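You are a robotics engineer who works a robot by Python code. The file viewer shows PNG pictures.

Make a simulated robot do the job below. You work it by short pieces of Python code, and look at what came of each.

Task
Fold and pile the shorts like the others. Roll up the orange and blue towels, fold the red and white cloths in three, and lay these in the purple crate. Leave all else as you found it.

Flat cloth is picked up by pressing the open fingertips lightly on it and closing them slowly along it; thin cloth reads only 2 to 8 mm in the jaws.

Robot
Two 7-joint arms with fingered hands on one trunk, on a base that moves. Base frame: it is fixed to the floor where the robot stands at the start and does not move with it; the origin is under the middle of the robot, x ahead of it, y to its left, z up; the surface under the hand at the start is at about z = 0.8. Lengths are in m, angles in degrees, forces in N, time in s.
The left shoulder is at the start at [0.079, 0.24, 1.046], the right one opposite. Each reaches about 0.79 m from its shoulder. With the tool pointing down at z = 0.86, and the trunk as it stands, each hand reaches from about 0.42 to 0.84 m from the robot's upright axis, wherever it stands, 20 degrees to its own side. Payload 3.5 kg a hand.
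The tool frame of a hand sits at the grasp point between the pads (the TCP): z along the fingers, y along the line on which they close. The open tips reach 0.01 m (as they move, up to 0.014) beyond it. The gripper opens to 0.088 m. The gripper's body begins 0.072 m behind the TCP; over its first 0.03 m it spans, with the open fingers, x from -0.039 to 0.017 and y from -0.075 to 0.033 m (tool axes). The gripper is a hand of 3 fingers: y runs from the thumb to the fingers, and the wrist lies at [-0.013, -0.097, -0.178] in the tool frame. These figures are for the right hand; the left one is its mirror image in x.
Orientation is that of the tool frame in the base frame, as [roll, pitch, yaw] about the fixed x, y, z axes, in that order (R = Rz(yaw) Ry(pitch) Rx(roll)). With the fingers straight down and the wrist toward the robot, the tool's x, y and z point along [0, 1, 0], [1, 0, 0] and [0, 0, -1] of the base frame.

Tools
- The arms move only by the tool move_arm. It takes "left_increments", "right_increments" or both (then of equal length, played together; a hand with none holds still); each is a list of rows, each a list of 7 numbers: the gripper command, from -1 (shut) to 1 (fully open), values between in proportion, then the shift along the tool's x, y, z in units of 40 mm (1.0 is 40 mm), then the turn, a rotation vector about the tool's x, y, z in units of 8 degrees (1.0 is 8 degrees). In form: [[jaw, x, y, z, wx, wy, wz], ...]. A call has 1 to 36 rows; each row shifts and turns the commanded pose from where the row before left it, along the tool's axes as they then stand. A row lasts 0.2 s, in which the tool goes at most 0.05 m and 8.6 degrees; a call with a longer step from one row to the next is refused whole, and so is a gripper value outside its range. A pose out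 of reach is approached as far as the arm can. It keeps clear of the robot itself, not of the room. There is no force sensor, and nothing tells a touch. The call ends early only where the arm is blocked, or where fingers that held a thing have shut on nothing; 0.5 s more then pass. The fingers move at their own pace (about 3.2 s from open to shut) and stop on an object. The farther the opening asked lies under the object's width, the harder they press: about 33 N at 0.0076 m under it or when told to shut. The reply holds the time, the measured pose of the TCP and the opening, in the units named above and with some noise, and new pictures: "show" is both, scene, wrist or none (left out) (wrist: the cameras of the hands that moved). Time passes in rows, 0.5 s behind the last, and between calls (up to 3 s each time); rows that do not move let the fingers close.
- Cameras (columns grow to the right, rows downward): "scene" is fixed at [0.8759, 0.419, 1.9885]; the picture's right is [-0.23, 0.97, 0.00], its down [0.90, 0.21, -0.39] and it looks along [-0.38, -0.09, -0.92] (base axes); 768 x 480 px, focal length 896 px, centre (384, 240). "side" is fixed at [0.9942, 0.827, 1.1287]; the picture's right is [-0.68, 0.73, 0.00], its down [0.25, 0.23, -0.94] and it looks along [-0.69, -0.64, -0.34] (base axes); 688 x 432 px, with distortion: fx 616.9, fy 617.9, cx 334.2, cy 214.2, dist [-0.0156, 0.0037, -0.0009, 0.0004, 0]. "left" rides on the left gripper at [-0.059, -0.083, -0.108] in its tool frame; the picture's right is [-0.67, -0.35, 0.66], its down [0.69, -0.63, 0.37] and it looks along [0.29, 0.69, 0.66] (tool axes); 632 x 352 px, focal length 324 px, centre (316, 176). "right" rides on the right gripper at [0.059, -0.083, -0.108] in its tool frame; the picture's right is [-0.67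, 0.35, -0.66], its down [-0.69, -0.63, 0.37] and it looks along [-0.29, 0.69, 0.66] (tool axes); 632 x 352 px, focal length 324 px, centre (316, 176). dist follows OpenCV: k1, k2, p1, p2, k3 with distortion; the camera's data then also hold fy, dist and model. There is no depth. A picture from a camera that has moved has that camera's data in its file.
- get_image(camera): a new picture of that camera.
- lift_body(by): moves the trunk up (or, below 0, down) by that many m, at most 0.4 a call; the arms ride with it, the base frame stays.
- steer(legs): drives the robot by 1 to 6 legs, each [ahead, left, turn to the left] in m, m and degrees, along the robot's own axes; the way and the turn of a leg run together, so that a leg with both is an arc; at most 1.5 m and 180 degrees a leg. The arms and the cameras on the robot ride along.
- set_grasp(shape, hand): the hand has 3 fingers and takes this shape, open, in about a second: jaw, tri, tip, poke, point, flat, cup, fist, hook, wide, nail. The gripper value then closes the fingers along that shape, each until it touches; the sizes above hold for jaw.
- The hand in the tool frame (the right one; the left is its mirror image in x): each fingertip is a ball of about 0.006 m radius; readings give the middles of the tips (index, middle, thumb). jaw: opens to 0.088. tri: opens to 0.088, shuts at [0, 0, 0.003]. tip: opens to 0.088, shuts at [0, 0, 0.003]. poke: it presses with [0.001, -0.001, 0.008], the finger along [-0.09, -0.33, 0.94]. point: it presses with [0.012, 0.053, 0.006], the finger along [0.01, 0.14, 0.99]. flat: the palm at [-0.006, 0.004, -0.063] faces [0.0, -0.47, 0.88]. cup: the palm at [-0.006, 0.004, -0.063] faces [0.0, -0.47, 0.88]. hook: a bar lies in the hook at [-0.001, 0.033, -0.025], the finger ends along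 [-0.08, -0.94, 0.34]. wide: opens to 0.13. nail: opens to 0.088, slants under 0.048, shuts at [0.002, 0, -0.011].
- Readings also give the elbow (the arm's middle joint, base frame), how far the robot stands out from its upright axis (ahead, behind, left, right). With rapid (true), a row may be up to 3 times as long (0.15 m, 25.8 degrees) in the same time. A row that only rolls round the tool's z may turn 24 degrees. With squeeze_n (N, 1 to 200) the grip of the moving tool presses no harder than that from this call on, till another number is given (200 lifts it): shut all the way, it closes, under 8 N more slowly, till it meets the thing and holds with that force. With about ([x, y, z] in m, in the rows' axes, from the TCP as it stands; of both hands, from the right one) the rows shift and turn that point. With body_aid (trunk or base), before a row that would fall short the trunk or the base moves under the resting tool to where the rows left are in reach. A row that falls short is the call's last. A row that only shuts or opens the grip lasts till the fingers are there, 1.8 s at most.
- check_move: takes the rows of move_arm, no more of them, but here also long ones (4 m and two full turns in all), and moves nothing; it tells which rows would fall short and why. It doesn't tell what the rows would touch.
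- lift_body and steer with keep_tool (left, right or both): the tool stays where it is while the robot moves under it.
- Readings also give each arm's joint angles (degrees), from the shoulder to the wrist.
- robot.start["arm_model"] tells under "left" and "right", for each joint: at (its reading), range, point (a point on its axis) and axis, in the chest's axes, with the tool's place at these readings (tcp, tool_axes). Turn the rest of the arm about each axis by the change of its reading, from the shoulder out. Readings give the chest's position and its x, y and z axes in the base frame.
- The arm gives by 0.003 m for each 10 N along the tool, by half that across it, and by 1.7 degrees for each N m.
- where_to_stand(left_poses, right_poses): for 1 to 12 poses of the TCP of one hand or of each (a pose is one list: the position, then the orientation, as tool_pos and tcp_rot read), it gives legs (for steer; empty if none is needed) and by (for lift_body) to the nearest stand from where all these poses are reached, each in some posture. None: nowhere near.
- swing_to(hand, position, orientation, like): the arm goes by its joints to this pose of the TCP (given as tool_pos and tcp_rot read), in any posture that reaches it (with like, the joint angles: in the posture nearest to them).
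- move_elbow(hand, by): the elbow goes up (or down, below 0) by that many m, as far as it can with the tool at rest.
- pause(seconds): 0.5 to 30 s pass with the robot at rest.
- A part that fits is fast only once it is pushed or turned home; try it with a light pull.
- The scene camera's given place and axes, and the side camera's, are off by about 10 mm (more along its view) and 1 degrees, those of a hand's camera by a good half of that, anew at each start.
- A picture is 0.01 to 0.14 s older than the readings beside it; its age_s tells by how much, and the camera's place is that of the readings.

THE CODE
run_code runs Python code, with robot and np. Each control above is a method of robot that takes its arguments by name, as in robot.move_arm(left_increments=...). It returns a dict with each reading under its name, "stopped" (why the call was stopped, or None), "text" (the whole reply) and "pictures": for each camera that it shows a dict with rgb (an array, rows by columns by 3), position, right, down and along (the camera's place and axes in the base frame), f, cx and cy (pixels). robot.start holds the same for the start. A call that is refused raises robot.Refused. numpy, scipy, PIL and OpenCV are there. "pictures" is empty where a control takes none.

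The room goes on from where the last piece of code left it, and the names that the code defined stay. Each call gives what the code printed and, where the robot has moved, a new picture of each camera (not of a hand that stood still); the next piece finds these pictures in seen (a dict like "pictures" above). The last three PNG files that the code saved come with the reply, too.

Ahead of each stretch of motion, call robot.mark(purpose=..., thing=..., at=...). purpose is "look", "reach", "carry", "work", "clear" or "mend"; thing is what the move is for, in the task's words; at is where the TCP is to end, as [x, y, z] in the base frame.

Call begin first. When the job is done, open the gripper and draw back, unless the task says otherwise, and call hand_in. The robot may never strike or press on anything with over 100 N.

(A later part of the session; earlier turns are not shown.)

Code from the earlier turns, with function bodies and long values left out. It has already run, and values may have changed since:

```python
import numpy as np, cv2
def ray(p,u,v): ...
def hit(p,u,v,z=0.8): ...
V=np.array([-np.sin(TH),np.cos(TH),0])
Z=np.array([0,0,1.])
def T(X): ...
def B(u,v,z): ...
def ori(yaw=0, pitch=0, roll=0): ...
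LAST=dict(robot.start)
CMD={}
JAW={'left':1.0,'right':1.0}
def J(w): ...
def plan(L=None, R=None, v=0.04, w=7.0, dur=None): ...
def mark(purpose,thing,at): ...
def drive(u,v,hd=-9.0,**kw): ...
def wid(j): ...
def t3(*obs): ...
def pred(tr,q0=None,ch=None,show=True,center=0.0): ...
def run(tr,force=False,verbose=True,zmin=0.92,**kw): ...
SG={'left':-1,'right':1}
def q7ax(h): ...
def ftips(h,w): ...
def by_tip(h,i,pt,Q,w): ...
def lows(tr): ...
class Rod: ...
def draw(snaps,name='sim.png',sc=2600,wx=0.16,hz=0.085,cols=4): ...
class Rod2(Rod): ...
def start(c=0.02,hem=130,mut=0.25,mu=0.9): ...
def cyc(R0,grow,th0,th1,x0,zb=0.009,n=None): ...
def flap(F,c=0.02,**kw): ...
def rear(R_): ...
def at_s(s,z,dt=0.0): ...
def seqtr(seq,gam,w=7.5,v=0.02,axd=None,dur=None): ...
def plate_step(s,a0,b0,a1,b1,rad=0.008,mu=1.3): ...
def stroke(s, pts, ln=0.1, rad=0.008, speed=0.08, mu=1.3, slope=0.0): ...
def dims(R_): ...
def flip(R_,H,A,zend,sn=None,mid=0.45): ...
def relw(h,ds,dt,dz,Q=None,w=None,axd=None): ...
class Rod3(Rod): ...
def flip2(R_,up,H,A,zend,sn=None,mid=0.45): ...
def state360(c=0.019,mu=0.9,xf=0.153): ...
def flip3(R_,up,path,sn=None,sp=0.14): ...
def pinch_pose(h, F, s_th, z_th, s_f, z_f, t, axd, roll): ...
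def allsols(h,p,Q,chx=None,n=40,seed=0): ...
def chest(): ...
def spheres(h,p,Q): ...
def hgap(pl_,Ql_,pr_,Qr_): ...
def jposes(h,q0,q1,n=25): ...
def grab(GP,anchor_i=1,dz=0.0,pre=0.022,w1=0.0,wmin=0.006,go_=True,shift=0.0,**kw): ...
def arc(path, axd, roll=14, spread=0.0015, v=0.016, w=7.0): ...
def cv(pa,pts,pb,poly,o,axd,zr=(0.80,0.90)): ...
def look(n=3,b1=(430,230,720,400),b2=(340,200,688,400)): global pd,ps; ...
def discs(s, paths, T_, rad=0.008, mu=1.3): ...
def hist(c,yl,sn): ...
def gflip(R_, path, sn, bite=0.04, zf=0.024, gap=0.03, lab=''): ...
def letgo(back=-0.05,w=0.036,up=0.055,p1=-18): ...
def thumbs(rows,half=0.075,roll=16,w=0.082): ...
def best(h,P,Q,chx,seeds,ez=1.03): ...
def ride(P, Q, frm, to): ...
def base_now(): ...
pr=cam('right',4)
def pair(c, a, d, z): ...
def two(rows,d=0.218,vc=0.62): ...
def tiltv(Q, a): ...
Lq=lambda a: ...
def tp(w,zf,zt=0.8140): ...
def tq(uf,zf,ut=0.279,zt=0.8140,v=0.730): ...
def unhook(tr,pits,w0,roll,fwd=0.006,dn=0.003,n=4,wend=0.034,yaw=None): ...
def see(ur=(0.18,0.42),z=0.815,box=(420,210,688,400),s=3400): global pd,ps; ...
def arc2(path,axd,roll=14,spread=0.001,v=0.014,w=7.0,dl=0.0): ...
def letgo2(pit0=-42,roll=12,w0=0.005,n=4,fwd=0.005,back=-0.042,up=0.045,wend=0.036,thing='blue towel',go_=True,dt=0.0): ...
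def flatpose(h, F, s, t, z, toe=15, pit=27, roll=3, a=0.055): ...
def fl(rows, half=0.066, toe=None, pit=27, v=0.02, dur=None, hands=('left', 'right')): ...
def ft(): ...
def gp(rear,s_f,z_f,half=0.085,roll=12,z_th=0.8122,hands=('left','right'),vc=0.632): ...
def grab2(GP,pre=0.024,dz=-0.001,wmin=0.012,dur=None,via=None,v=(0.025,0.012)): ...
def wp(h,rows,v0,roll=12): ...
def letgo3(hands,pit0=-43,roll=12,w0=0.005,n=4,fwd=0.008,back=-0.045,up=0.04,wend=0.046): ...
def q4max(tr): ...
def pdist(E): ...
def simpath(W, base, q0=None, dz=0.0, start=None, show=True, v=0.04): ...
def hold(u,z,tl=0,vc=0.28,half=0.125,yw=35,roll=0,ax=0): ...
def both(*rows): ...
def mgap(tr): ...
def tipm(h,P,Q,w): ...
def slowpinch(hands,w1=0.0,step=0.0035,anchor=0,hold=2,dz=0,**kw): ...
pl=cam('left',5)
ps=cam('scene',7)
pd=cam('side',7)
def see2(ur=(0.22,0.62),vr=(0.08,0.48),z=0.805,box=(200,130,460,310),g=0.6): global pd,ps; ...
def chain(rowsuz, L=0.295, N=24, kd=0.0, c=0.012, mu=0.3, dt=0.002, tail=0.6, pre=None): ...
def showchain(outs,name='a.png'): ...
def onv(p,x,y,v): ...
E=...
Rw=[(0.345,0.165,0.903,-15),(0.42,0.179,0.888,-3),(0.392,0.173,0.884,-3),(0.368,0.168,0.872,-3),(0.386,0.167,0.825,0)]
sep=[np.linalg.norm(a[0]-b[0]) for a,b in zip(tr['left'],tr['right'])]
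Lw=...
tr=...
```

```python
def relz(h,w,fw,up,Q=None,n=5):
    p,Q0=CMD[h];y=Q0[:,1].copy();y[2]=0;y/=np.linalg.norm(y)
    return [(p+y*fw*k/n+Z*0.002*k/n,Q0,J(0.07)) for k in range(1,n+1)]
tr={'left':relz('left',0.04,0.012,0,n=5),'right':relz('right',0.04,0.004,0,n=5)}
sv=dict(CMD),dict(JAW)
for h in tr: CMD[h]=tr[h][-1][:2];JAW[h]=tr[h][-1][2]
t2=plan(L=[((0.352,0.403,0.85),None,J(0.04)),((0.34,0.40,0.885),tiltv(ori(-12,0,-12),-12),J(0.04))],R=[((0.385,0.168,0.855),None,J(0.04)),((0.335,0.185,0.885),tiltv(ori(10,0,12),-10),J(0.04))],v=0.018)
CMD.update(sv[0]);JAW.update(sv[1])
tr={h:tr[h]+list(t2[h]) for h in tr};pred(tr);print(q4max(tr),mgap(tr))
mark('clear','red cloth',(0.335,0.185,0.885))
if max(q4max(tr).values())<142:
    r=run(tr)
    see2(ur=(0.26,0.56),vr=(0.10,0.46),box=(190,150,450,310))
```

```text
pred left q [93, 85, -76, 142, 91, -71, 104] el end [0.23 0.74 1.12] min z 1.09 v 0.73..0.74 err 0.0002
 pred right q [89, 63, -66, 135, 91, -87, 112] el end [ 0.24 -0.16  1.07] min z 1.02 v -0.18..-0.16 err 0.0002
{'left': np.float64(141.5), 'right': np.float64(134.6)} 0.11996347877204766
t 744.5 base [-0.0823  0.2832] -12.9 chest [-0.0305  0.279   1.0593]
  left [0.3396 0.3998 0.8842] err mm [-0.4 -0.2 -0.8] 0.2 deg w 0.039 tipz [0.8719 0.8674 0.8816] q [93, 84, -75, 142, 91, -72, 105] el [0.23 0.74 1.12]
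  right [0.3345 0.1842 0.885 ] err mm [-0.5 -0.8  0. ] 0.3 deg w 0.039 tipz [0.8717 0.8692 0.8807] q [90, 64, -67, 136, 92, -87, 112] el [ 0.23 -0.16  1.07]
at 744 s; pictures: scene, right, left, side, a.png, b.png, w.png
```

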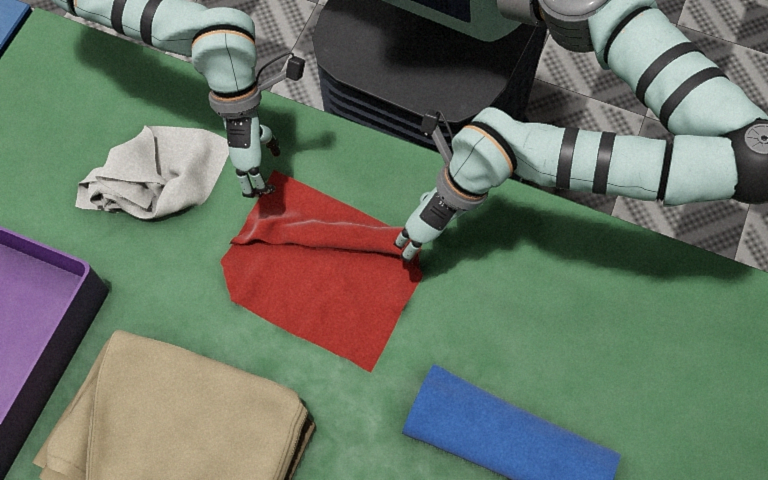

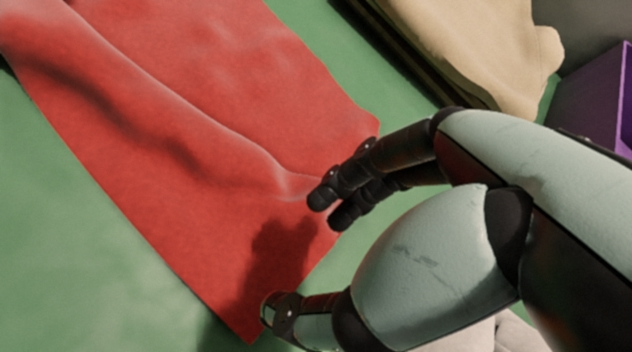

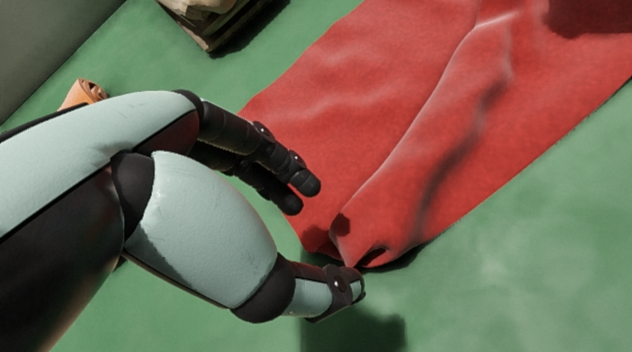

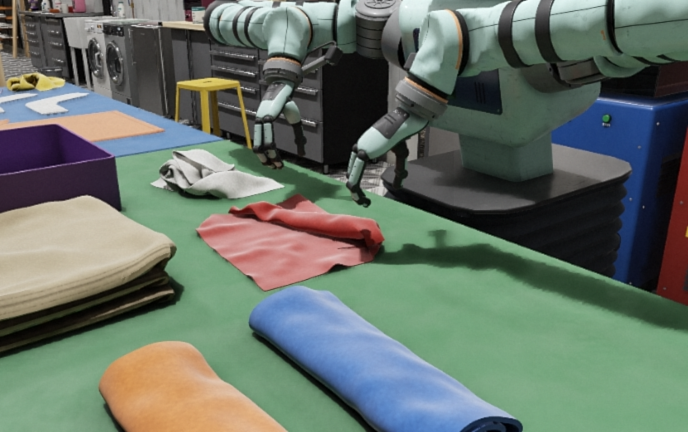

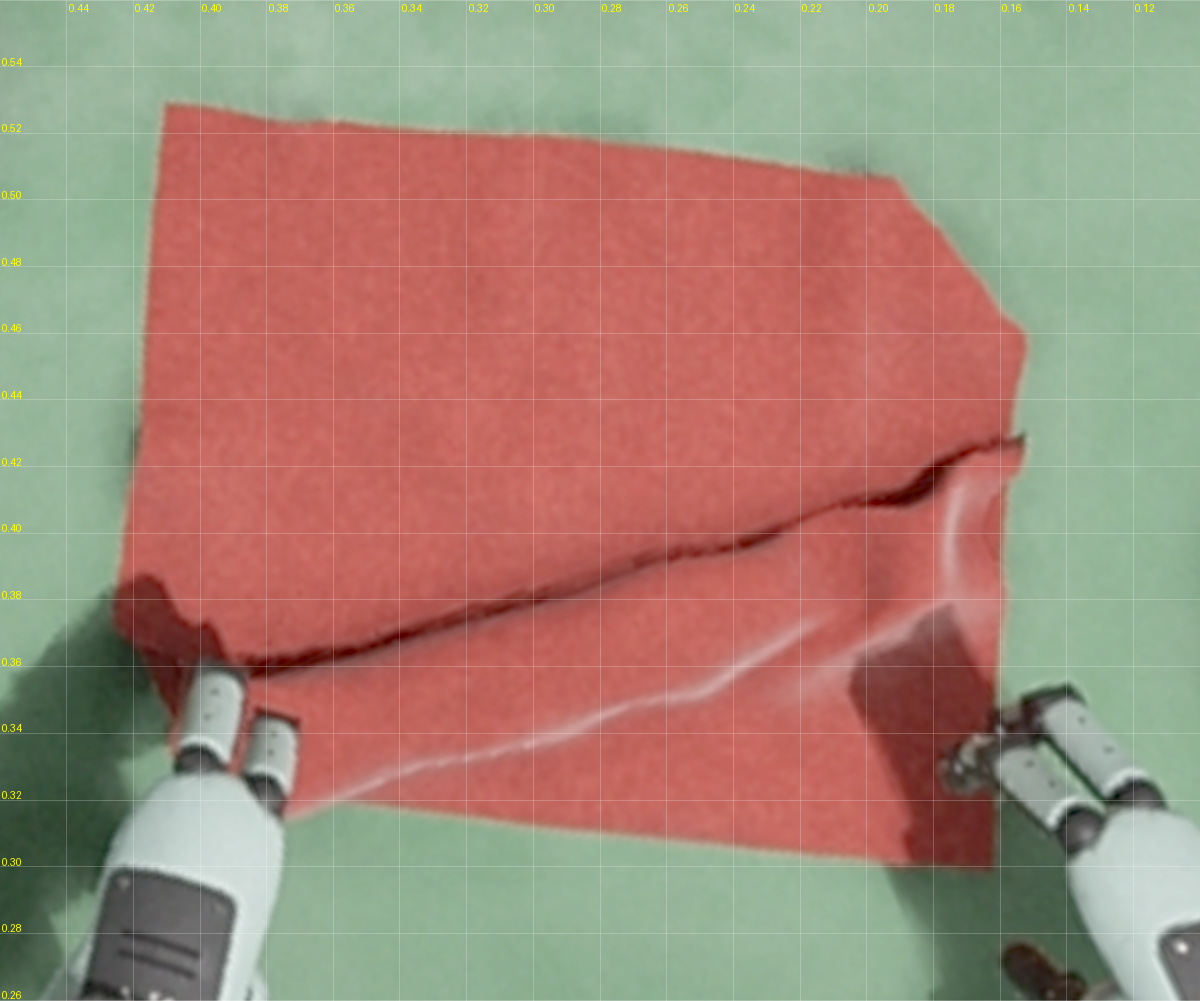

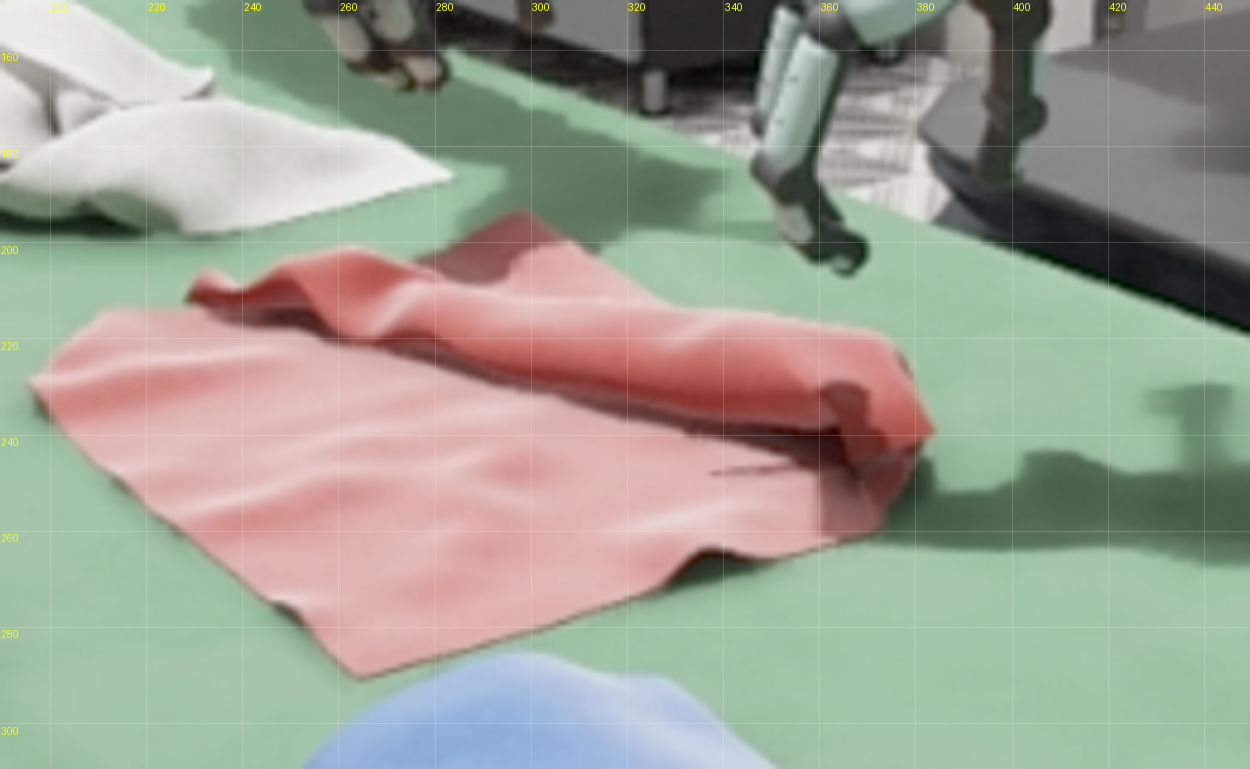

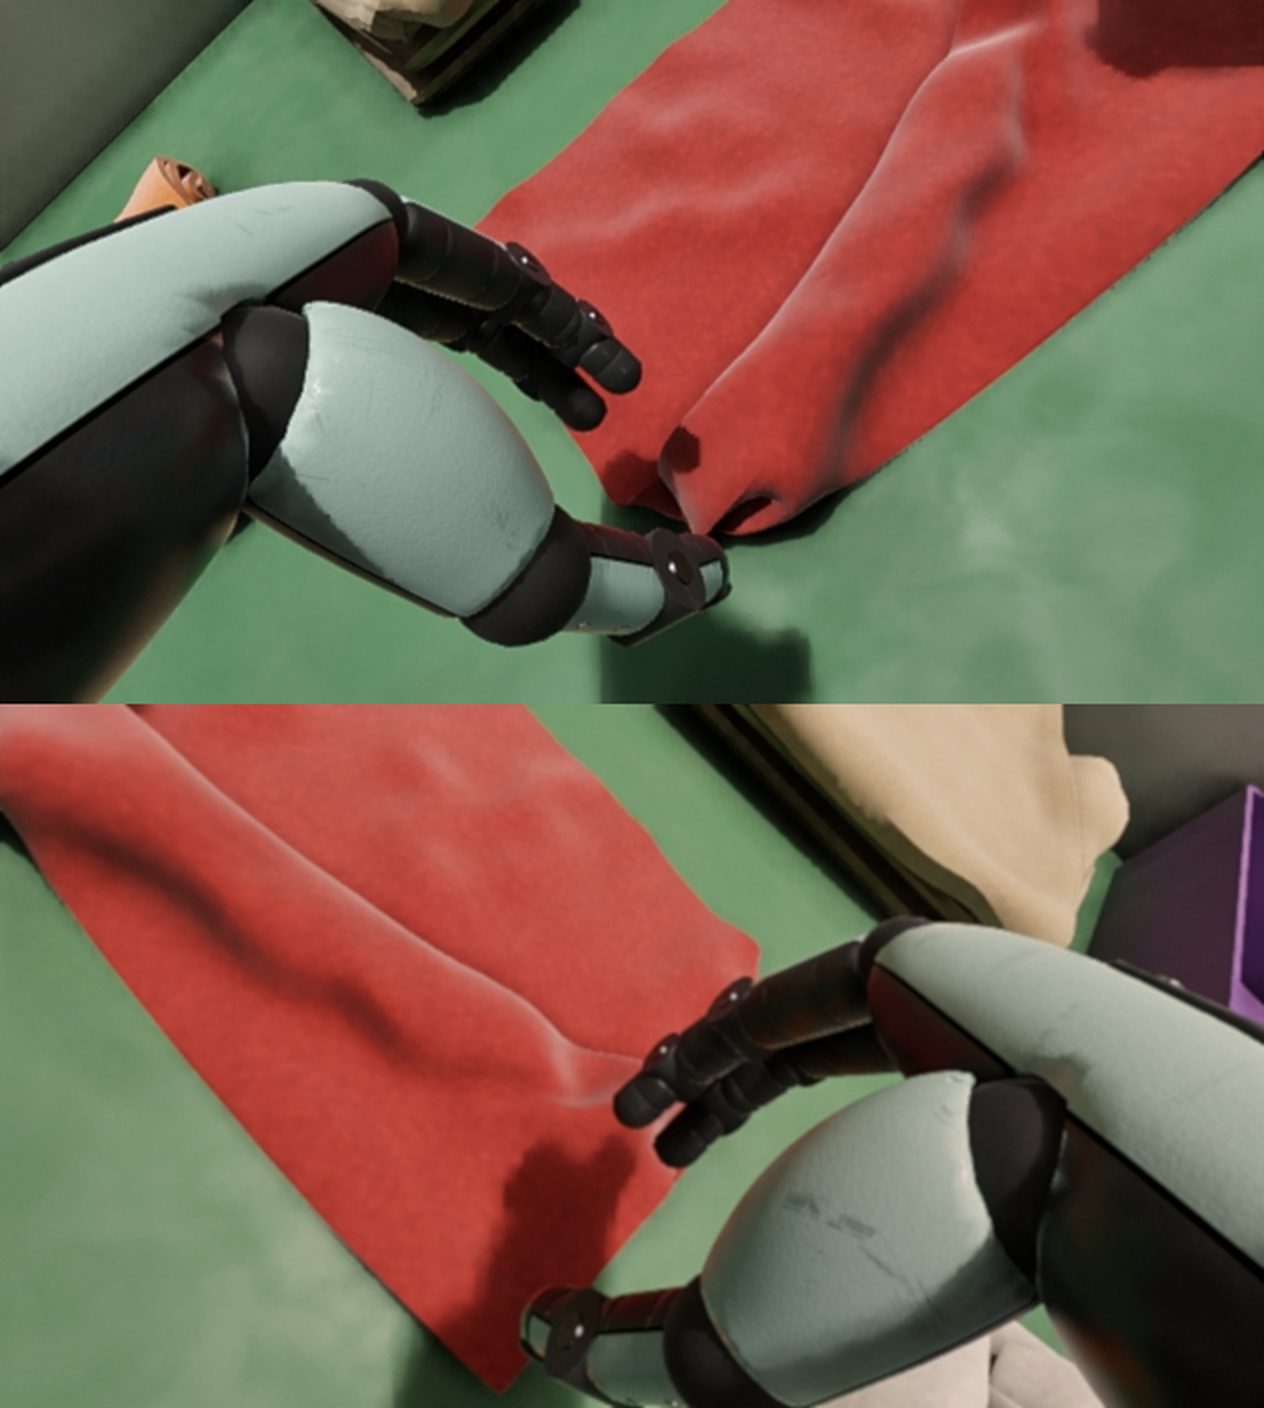

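```python
AXr=-5.5
def ppose(h,th,w,yaw,pitch,roll):
    Q=ori(yaw,pitch,SG[h]*roll);return by_tip(h,2,th,Q,w),Q,w
GL=ppose('left',(0.309,0.381,0.8105),0.027,AXr-12,4,4)
GR=ppose('right',(0.294,0.186,0.8075),0.043,AXr+12,3.5,3)
print(GL[0],GR[0],[T(B(*GR[0])+GR[1]@t).round(4) for t in ftips('right',0.043)],[T(B(*GL[0])+GL[1]@t).round(4) for t in ftips('left',0.027)])
for base in [(-0.14,0.285,-12.9),(-0.155,0.29,-12.9),(-0.17,0.29,-12.9)]:
    print(base)
    W=dict(L=[(GL[0]+[0,0,0.04],GL[1],None),(GL[0],None,None),(GL[0]+[-0.012,0,0],None,None)],R=[(GR[0]+[0,0,0.04],GR[1],None),(GR[0],None,None),(GR[0]+[-0.02,0,0],None,None)])
    tr,q=simpath(W,base)
    st={'left':(GL[0]+[-0.012,0,0],GL[1]),'right':(GR[0]+[-0.02,0,0],GR[1])}
    W=dict(L=[((0.41,0.37,0.93),ori(AXr-12,-12,-4),None),((0.525,0.36,0.82),ori(AXr-12,-25,-4),None)],R=[((0.39,0.175,0.93),ori(AXr+12,-12,3),None),((0.505,0.165,0.82),ori(AXr+12,-25,3),None)])
    tr,q=simpath(W,base,q,start=st)
```

```text
[0.3275 0.3753 0.8139] [0.3212 0.189  0.8112] [array([0.3475, 0.1972, 0.8106]), array([0.3497, 0.1834, 0.8094]), array([0.294 , 0.186 , 0.8075])] [array([0.3442, 0.3646, 0.8131]), array([0.3489, 0.3777, 0.8116]), array([0.309 , 0.381 , 0.8105])]
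(-0.14, 0.285, -12.9)
   left q [82, 70, -81, 140, 56, -82, 114] q4 138..141 step 9 marg 3 el [0.21 0.71 1.05] minz 1.05 err 0.0000
   right q [83, 52, -78, 134, 64, -100, 126] q4 130..135 step 8 marg 9 el [ 0.2  -0.13  1.02] minz 1.02 err 0.0000
   hgap 0.062 cam 0.118
   left q [97, 39, -79, 56, 115, -84, 51] q4 56..139 step 15 marg 5 el [0.29 0.55 1.05] minz 1.05 err 0.0001
   right q [95, 30, -69, 53, 106, -92, 60] q4 53..133 step 13 marg 11 el [ 0.25 -0.01  1.03] minz 1.03 err 0.0001
   hgap 0.044 cam 0.100
(-0.155, 0.29, -12.9)
   left q [83, 68, -81, 137, 57, -80, 112] q4 134..141 step 9 marg 3 el [0.2  0.71 1.05] minz 1.05 err 0.0003
   right q [83, 53, -77, 132, 64, -97, 121] q4 128..134 step 8 marg 10 el [ 0.18 -0.13  1.01] minz 1.01 err 0.0002
   hgap 0.062 cam 0.118
   left q [97, 35, -78, 47, 116, -85, 46] q4 47..135 step 14 marg 9 el [0.28 0.54 1.05] minz 1.05 err 0.0001
   right q [96, 27, -68, 44, 107, -91, 55] q4 44..131 step 14 marg 13 el [0.24 0.01 1.03] minz 1.03 err 0.0002
   hgap 0.044 cam 0.100
(-0.17, 0.29, -12.9)
   left q [83, 68, -80, 134, 57, -78, 109] q4 131..140 step 9 marg 4 el [0.19 0.71 1.05] minz 1.05 err 0.0003
   right q [82, 53, -76, 129, 64, -95, 118] q4 125..134 step 7 marg 10 el [ 0.17 -0.13  1.01] minz 1.01 err 0.0002
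   hgap 0.062 cam 0.118
   left q [98, 30, -77, 37, 117, -85, 41] q4 37..132 step 16 marg 12 el [0.26 0.51 1.05] minz 1.05 err 0.0003
   right q [98, 21, -67, 32, 107, -90, 48] q4 32..128 step 17 marg 16 el [0.23 0.04 1.04] minz 1.03 err 0.0002
   hgap 0.044 cam 0.100
at 744 s; pictures: none, as the robot has not moved
```

```python
mark('reach','red cloth',GR[0])
r=drive(-0.15,0.288,-12.9)
tr=plan(L=[(GL[0]+[-0.003,0,0.04],GL[1],J(GL[2])),(GL[0],None,None)],R=[(GR[0]+[-0.002,0,0.035],GR[1],J(GR[2])),(GR[0],None,None)],v=[0.025,0.012],dur=[3,3])
pred(tr);print(q4max(tr),mgap(tr))
if max(q4max(tr).values())<142:
    r=run(tr)
    see2(ur=(0.26,0.56),vr=(0.10,0.46),box=(250,170,430,290))
```

```text
t 746.1 base [-0.149   0.2836] -12.5 chest [-0.0991  0.2837  1.0593]
  left [0.271  0.4044 0.8839] err mm [0. 0. 0.] 0.0 deg w 0.039 tipz [0.8715 0.8671 0.8814] q [93, 84, -75, 142, 91, -72, 105] el [0.16 0.75 1.12]
  right [0.2664 0.1886 0.8846] err mm [0. 0. 0.] 0.0 deg w 0.039 tipz [0.8713 0.8688 0.8803] q [90, 64, -67, 135, 92, -86, 112] el [ 0.16 -0.16  1.07]
 pred left q [83, 69, -81, 135, 57, -78, 110] el end [0.21 0.71 1.05] min z 1.05 v 0.71..0.74 err 0.0003
 pred right q [83, 53, -77, 128, 64, -94, 119] el end [ 0.19 -0.13  1.02] min z 1.02 v -0.16..-0.13 err 0.0002
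{'left': np.float64(141.2), 'right': np.float64(134.3)} 0.062292535353492454
t 748.1 base [-0.1488  0.2835] -12.5 chest [-0.099   0.2836  1.0594]
  left [0.3275 0.3752 0.8146] err mm [ 0.  -0.1  0.7] 0.3 deg w 0.0288 tipz [0.807  0.8062 0.8049] q [83, 68, -80, 136, 58, -80, 111] el [0.21 0.71 1.05]
  right [0.321  0.1894 0.8117] err mm [-0.2  0.4  0.5] 0.2 deg w 0.0416 tipz [0.8028 0.8033 0.8008] q [83, 53, -76, 129, 64, -95, 119] el [ 0.18 -0.13  1.02]
at 748 s; pictures: scene, right, left, side, a.png, b.png, w.png
```

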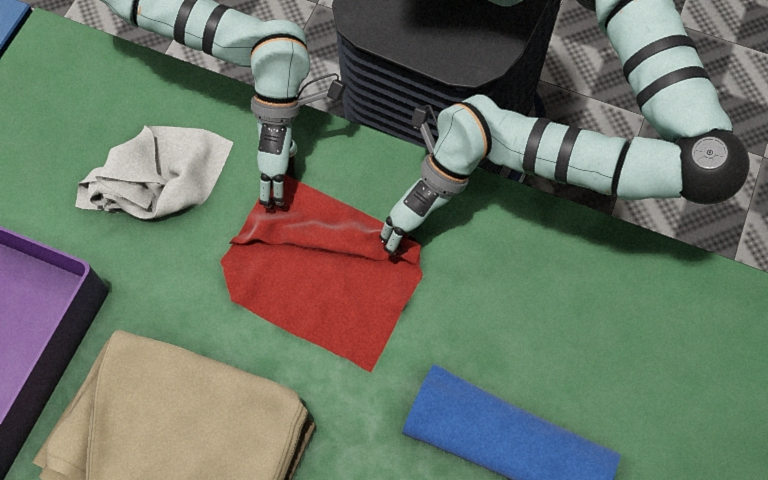

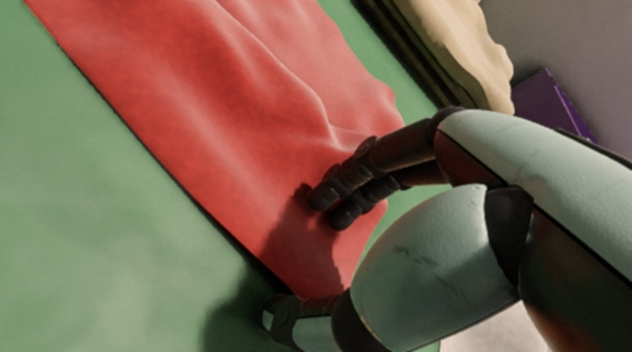

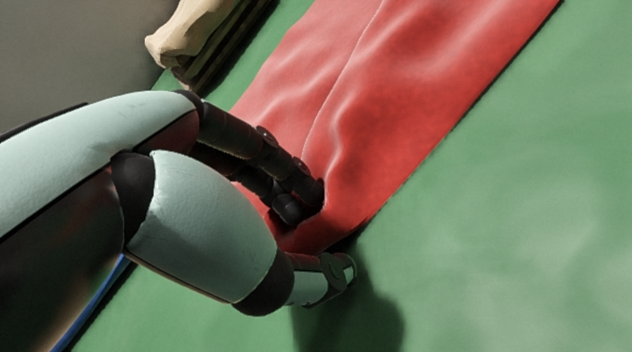

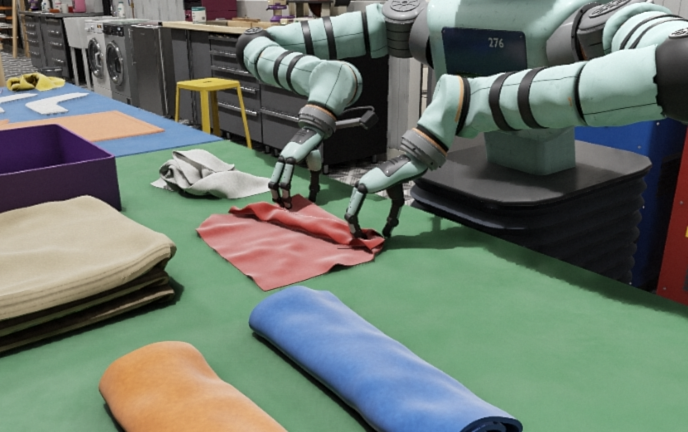

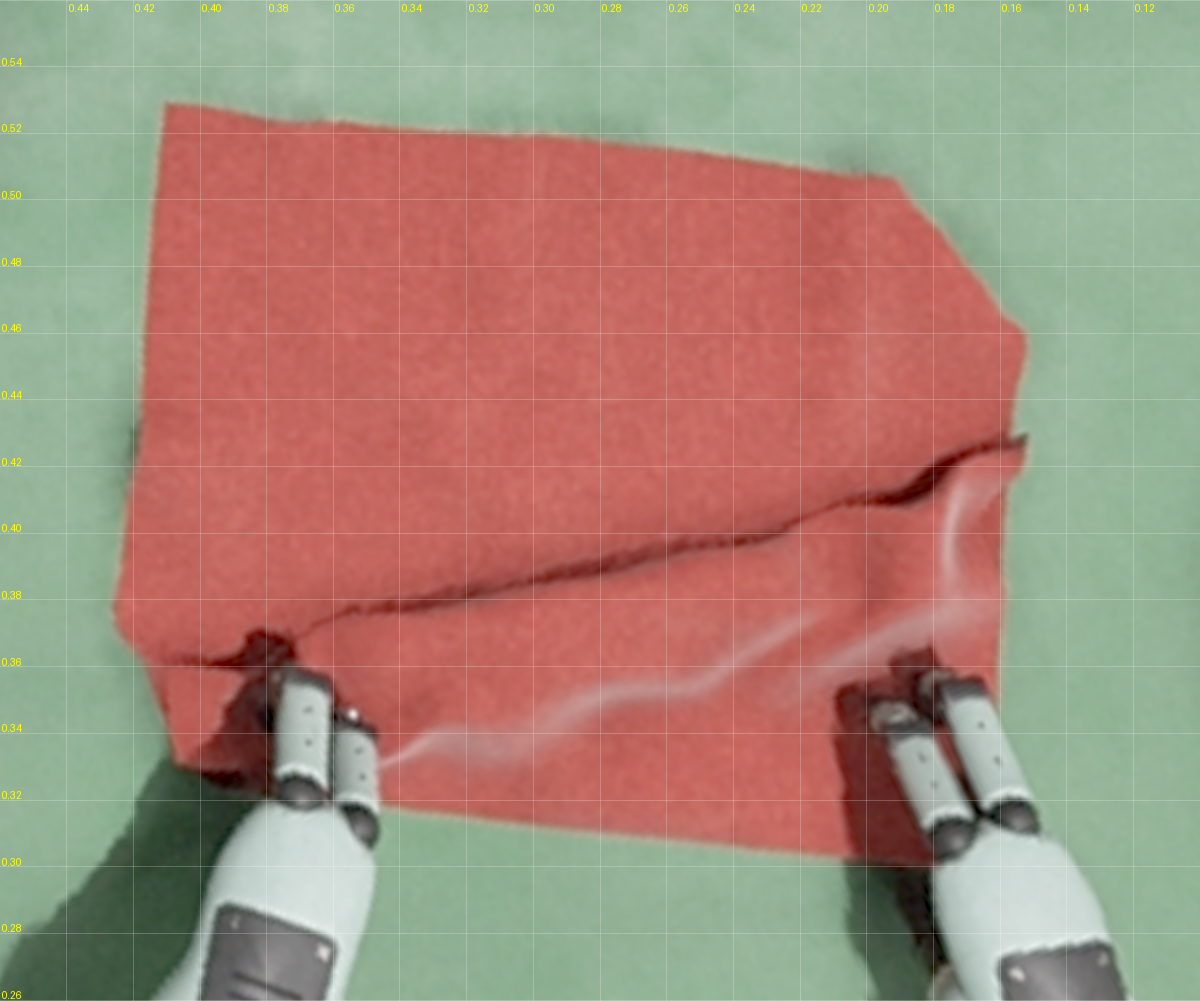

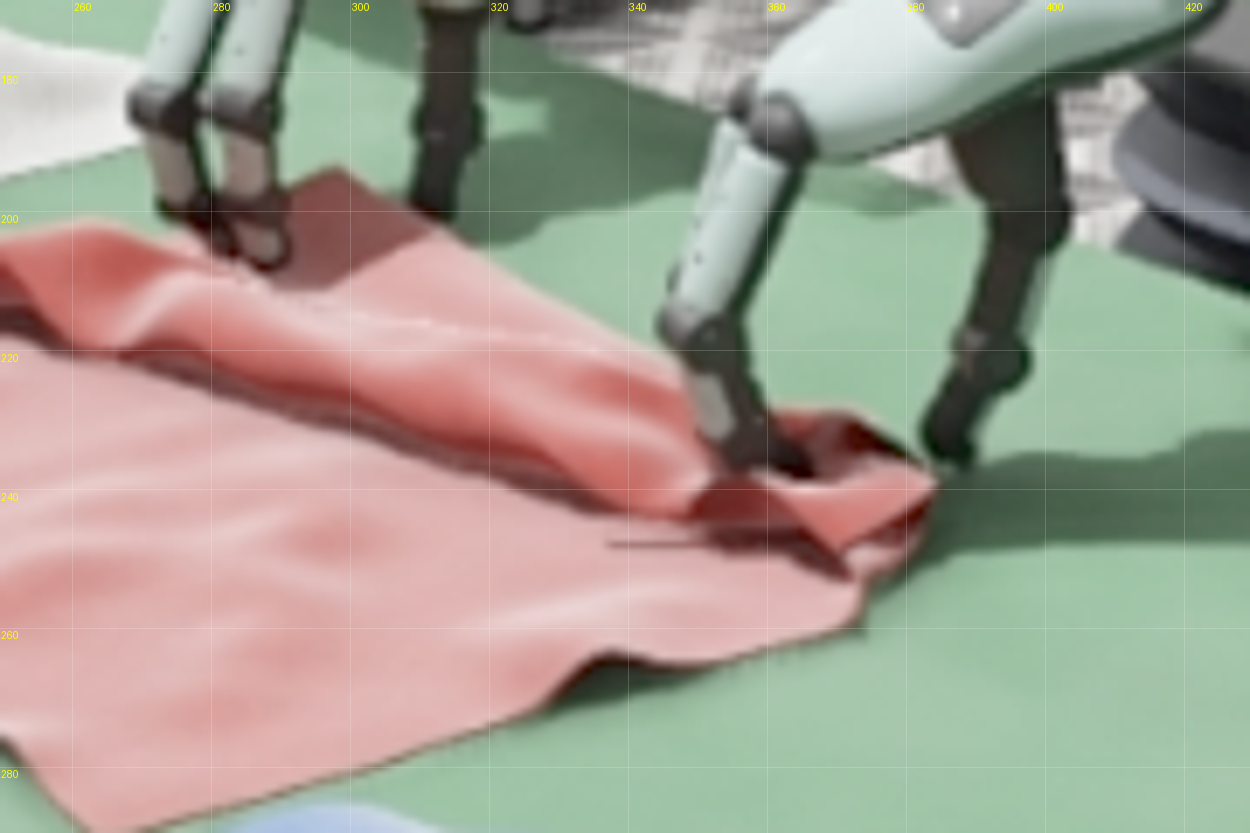

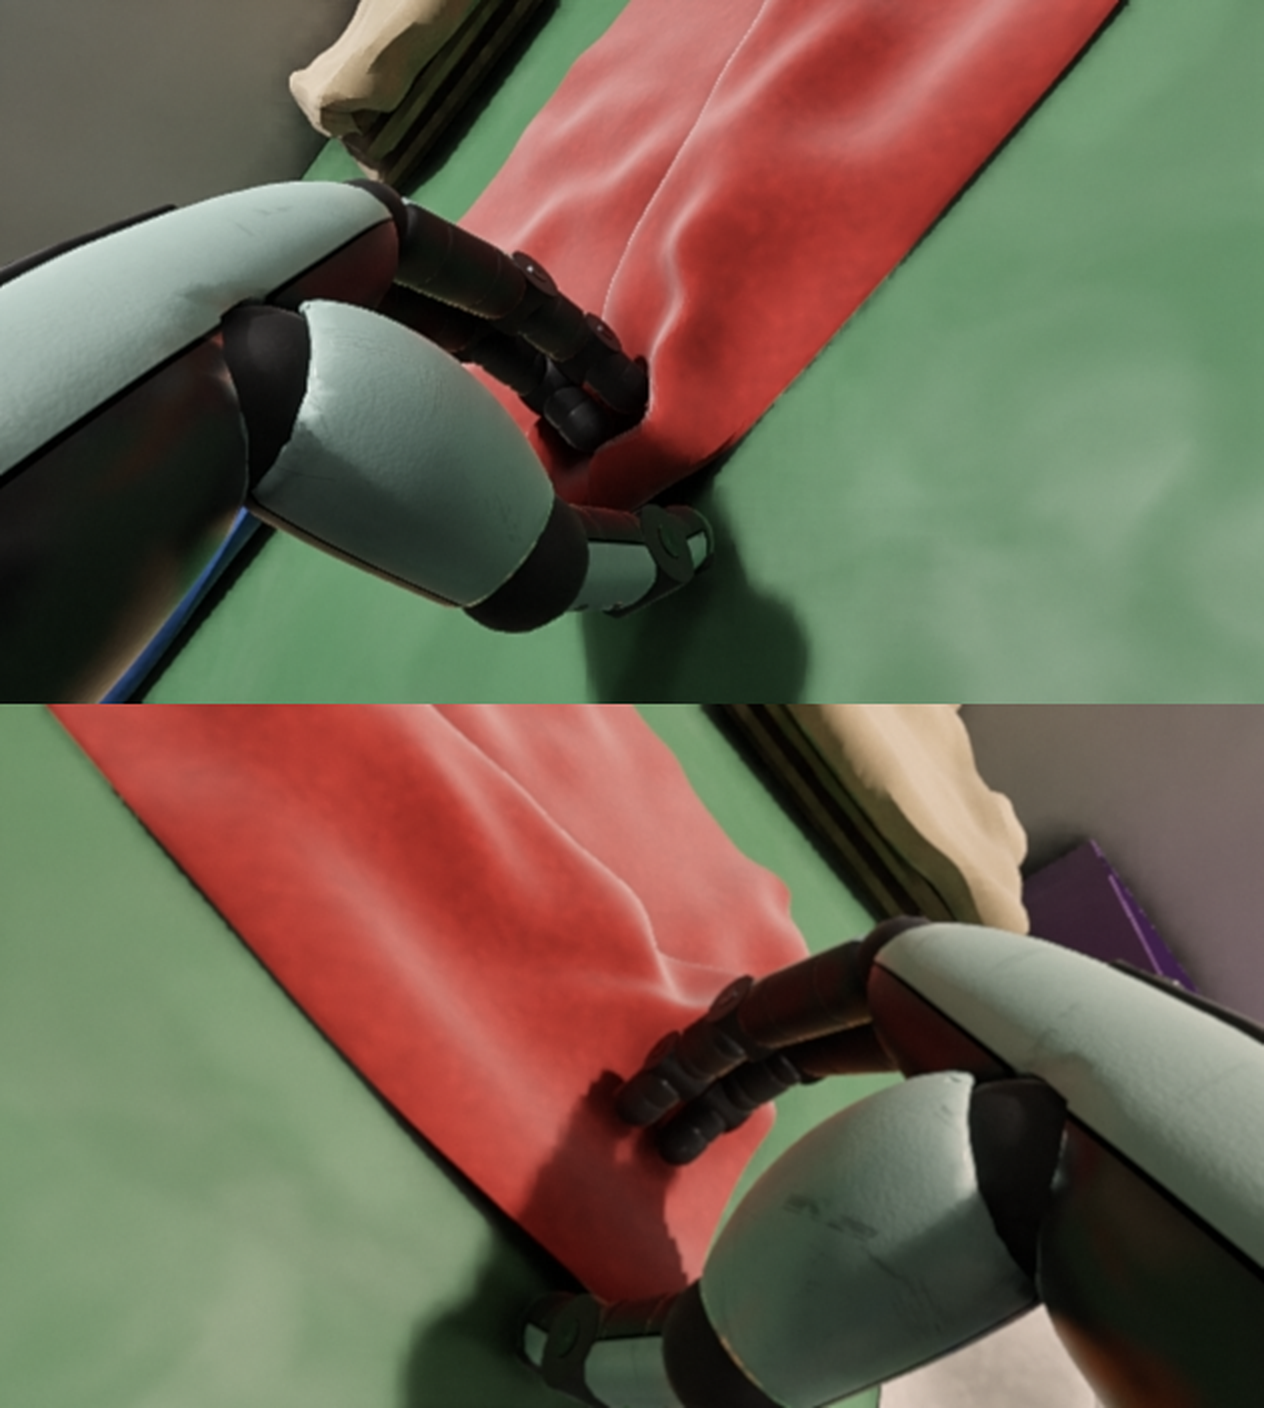

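```python
def rake2(spec,hold=0,**kw):
    # spec[h]=(w1,anchor,dz)
    n=int(np.ceil(max(wid(JAW[h])-s[0] for h,s in spec.items())/0.004));tr={}
    for h,(w1,a,dz) in spec.items():
        p,Q=CMD[h];w0=wid(JAW[h]);y=Q[:,1].copy();y[2]=0;x=[]
        for k in range(1,n+1):
            w=w0+(w1-w0)*k/n;x.append((p-a*y*(w0-w)/2*0.95+Z*dz*k/n,Q,J(w)))
        tr[h]=x+[x[-1]]*hold
    return run(tr,force=True,**kw)
mark('reach','red cloth',(0.308,0.187,0.812))
r=rake2({'right':(0.017,1.0,0.0008)})
see2(ur=(0.26,0.56),vr=(0.10,0.46),box=(250,170,430,290))
```

```text
t 750.0 base [-0.1488  0.2835] -12.5 chest [-0.0988  0.2835  1.0593]
  right [0.3083 0.1874 0.812 ] err mm [-0.6 -0.3  0. ] 0.2 deg w 0.0173 tipz [0.8067 0.8044 0.8056] q [83, 54, -76, 132, 64, -97, 121] el [ 0.18 -0.13  1.02]
at 750 s; pictures: scene, right, side, a.png, b.png, w.png
```

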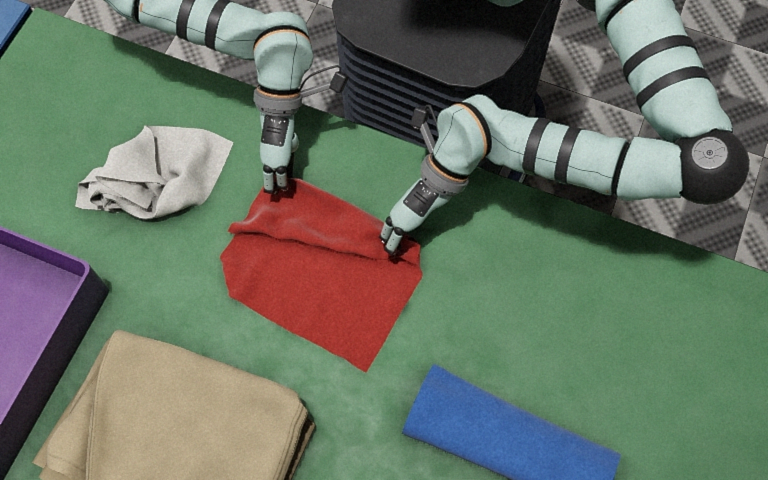

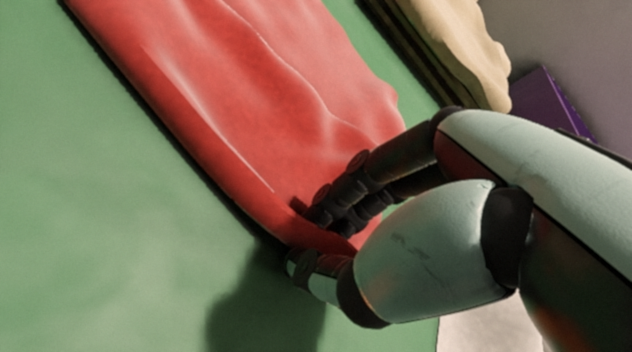

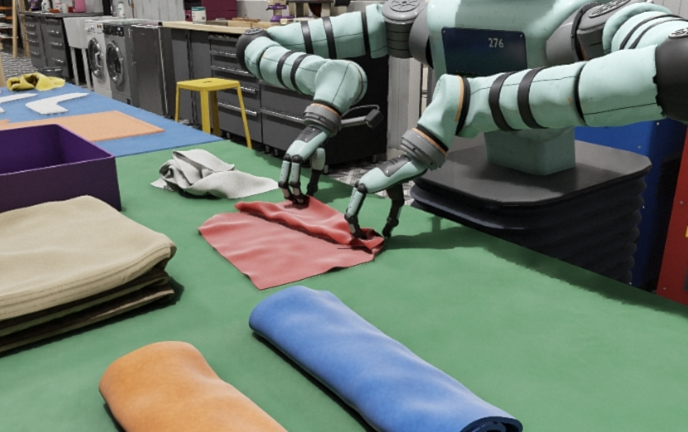

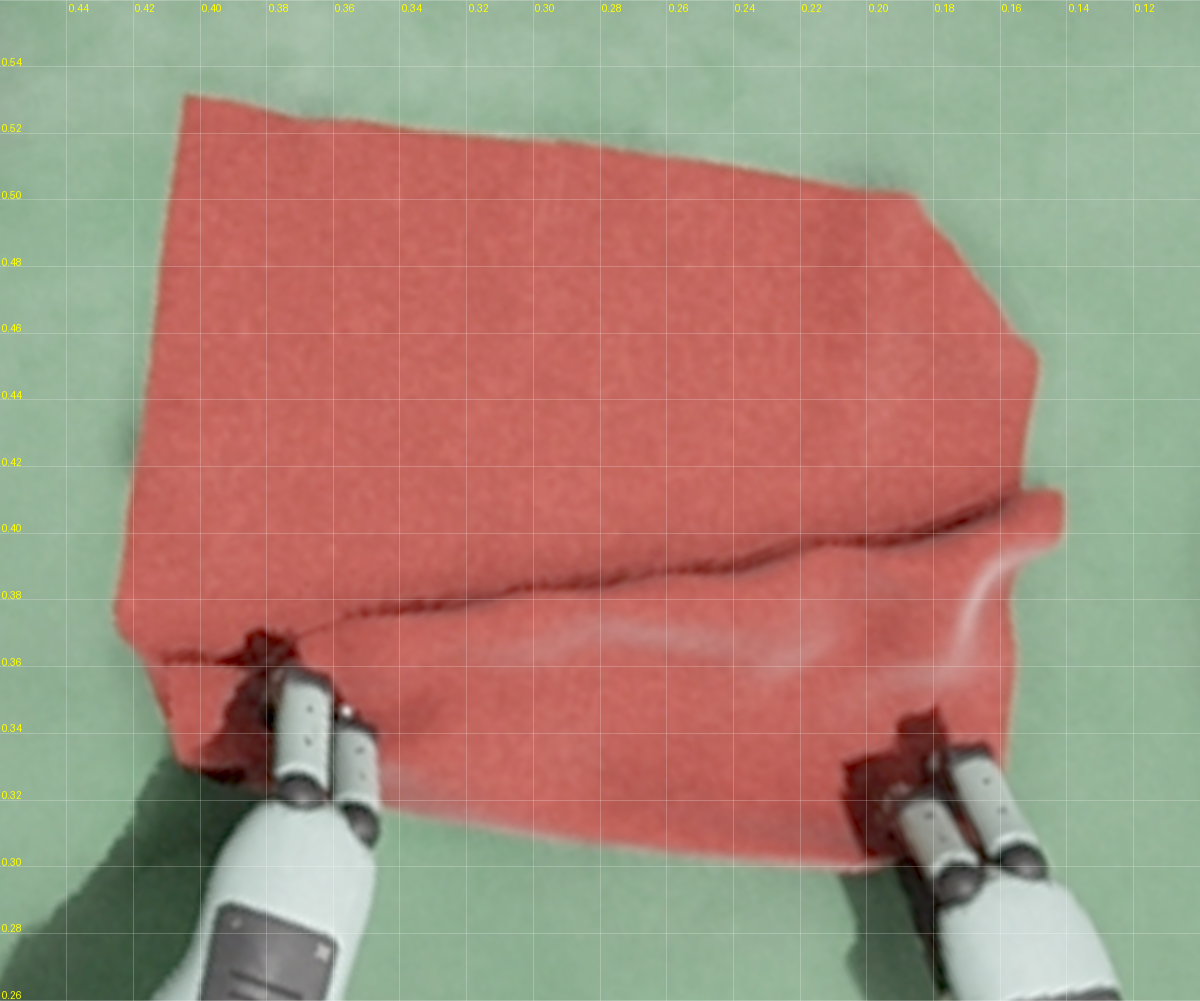

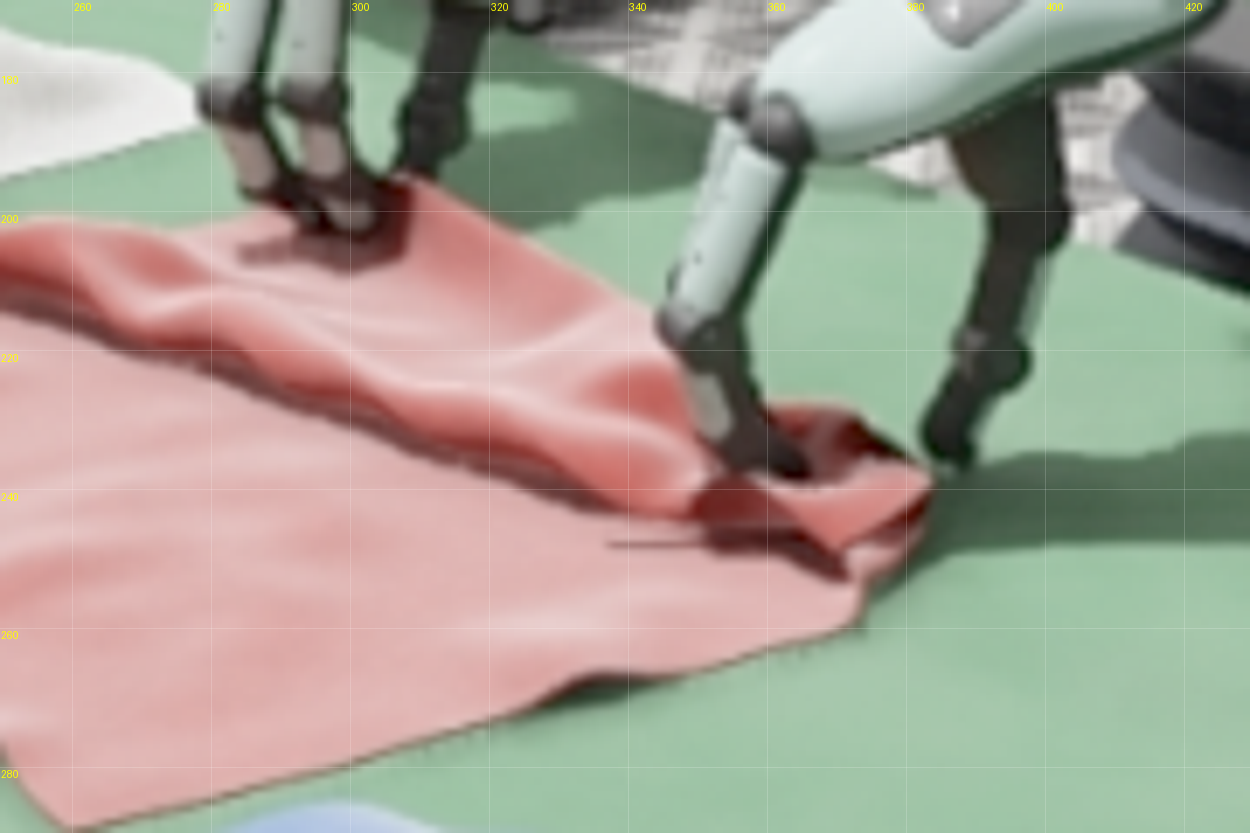

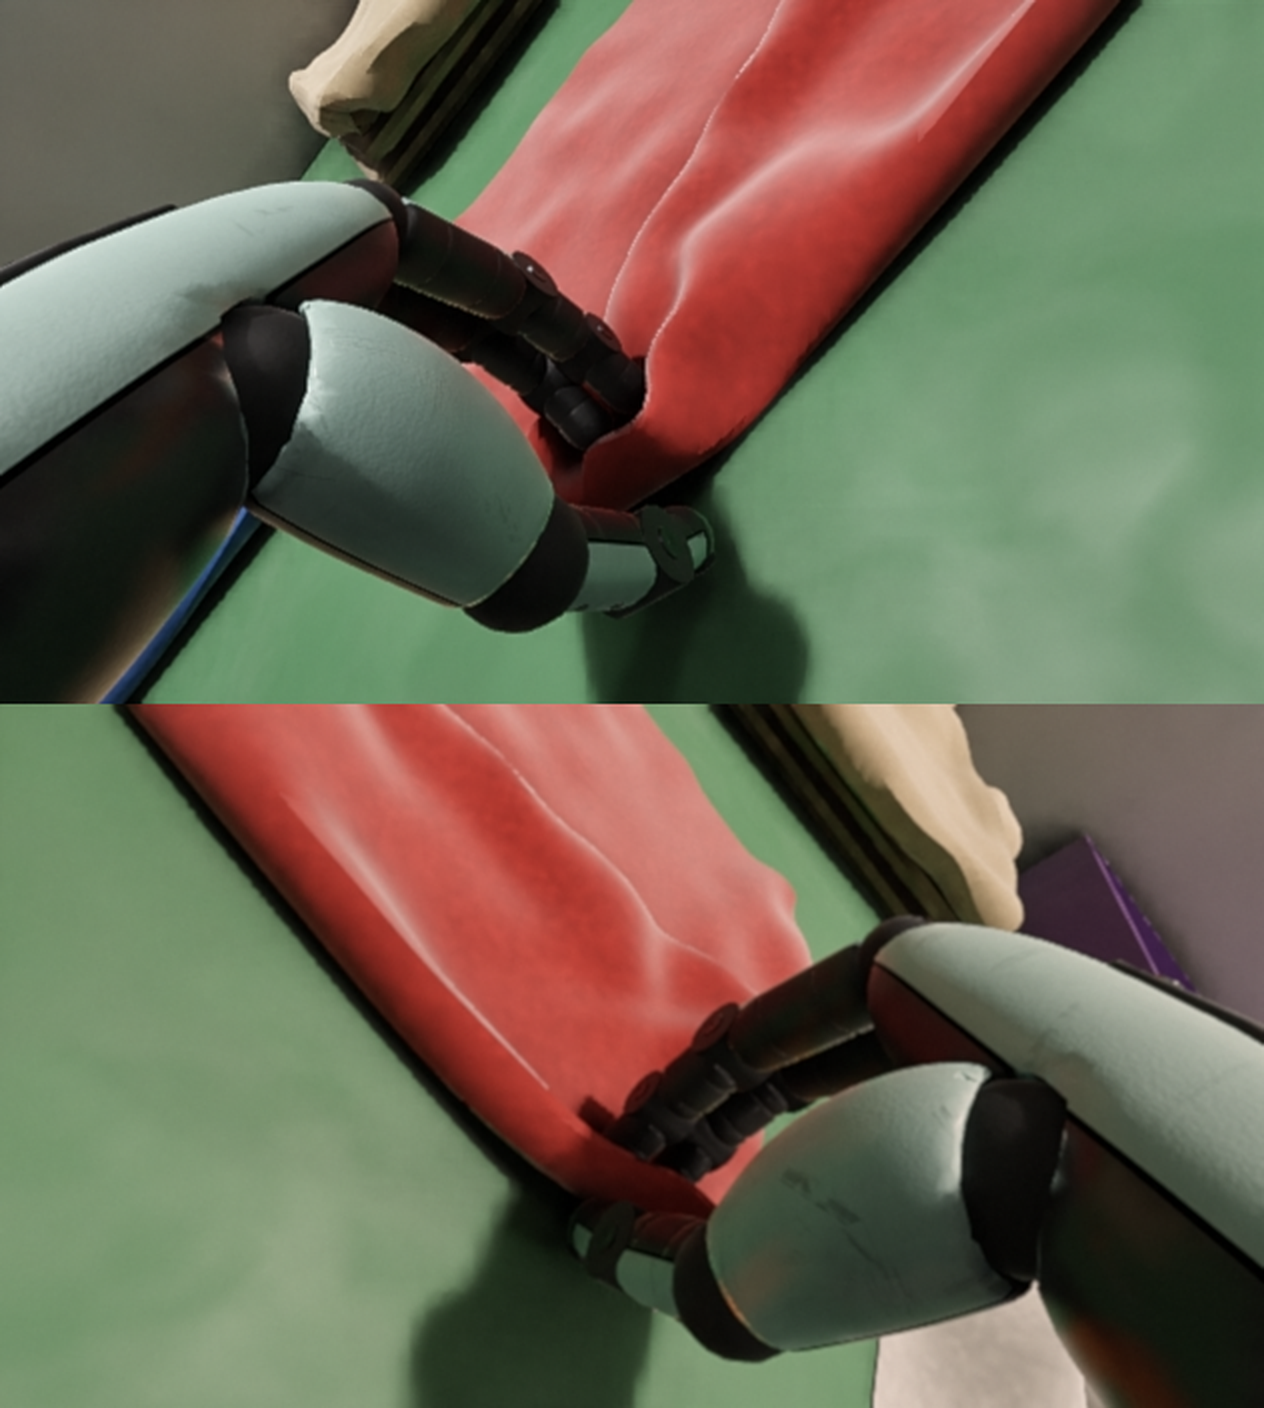

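```python
r=rake2({'right':(0.0,0.8,-0.0005),'left':(0.0,0.3,-0.0015)},hold=2,squeeze_n=18)
print(LAST['left_fingertips'],LAST['right_fingertips'])
see2(ur=(0.26,0.56),vr=(0.10,0.46),box=(250,170,430,290))
```

```text
t 753.4 base [-0.1488  0.2835] -12.5 chest [-0.0991  0.2835  1.0594]
  right [0.3023 0.1868 0.8119] err mm [-0.3 -0.1  0.4] 0.2 deg w 0.0054 tipz [0.8042 0.8034 0.8046] q [82, 54, -77, 133, 64, -98, 122] el [ 0.18 -0.13  1.02]
  left [0.3238 0.3762 0.8141] err mm [-0.  -0.2  1.7] 0.3 deg w 0.007 tipz [0.8057 0.8049 0.8079] q [83, 69, -80, 137, 58, -81, 112] el [0.21 0.71 1.05]
[[-0.0055, 0.009, 0.0034], [0.0092, 0.0089, 0.0032], [-0.0021, -0.003, 0.0001]] [[0.0027, 0.0071, 0.0023], [-0.0091, 0.0073, 0.0025], [-0.0002, -0.0041, 0.001]]
at 753 s; pictures: scene, right, left, side, a.png, b.png, w.png
```

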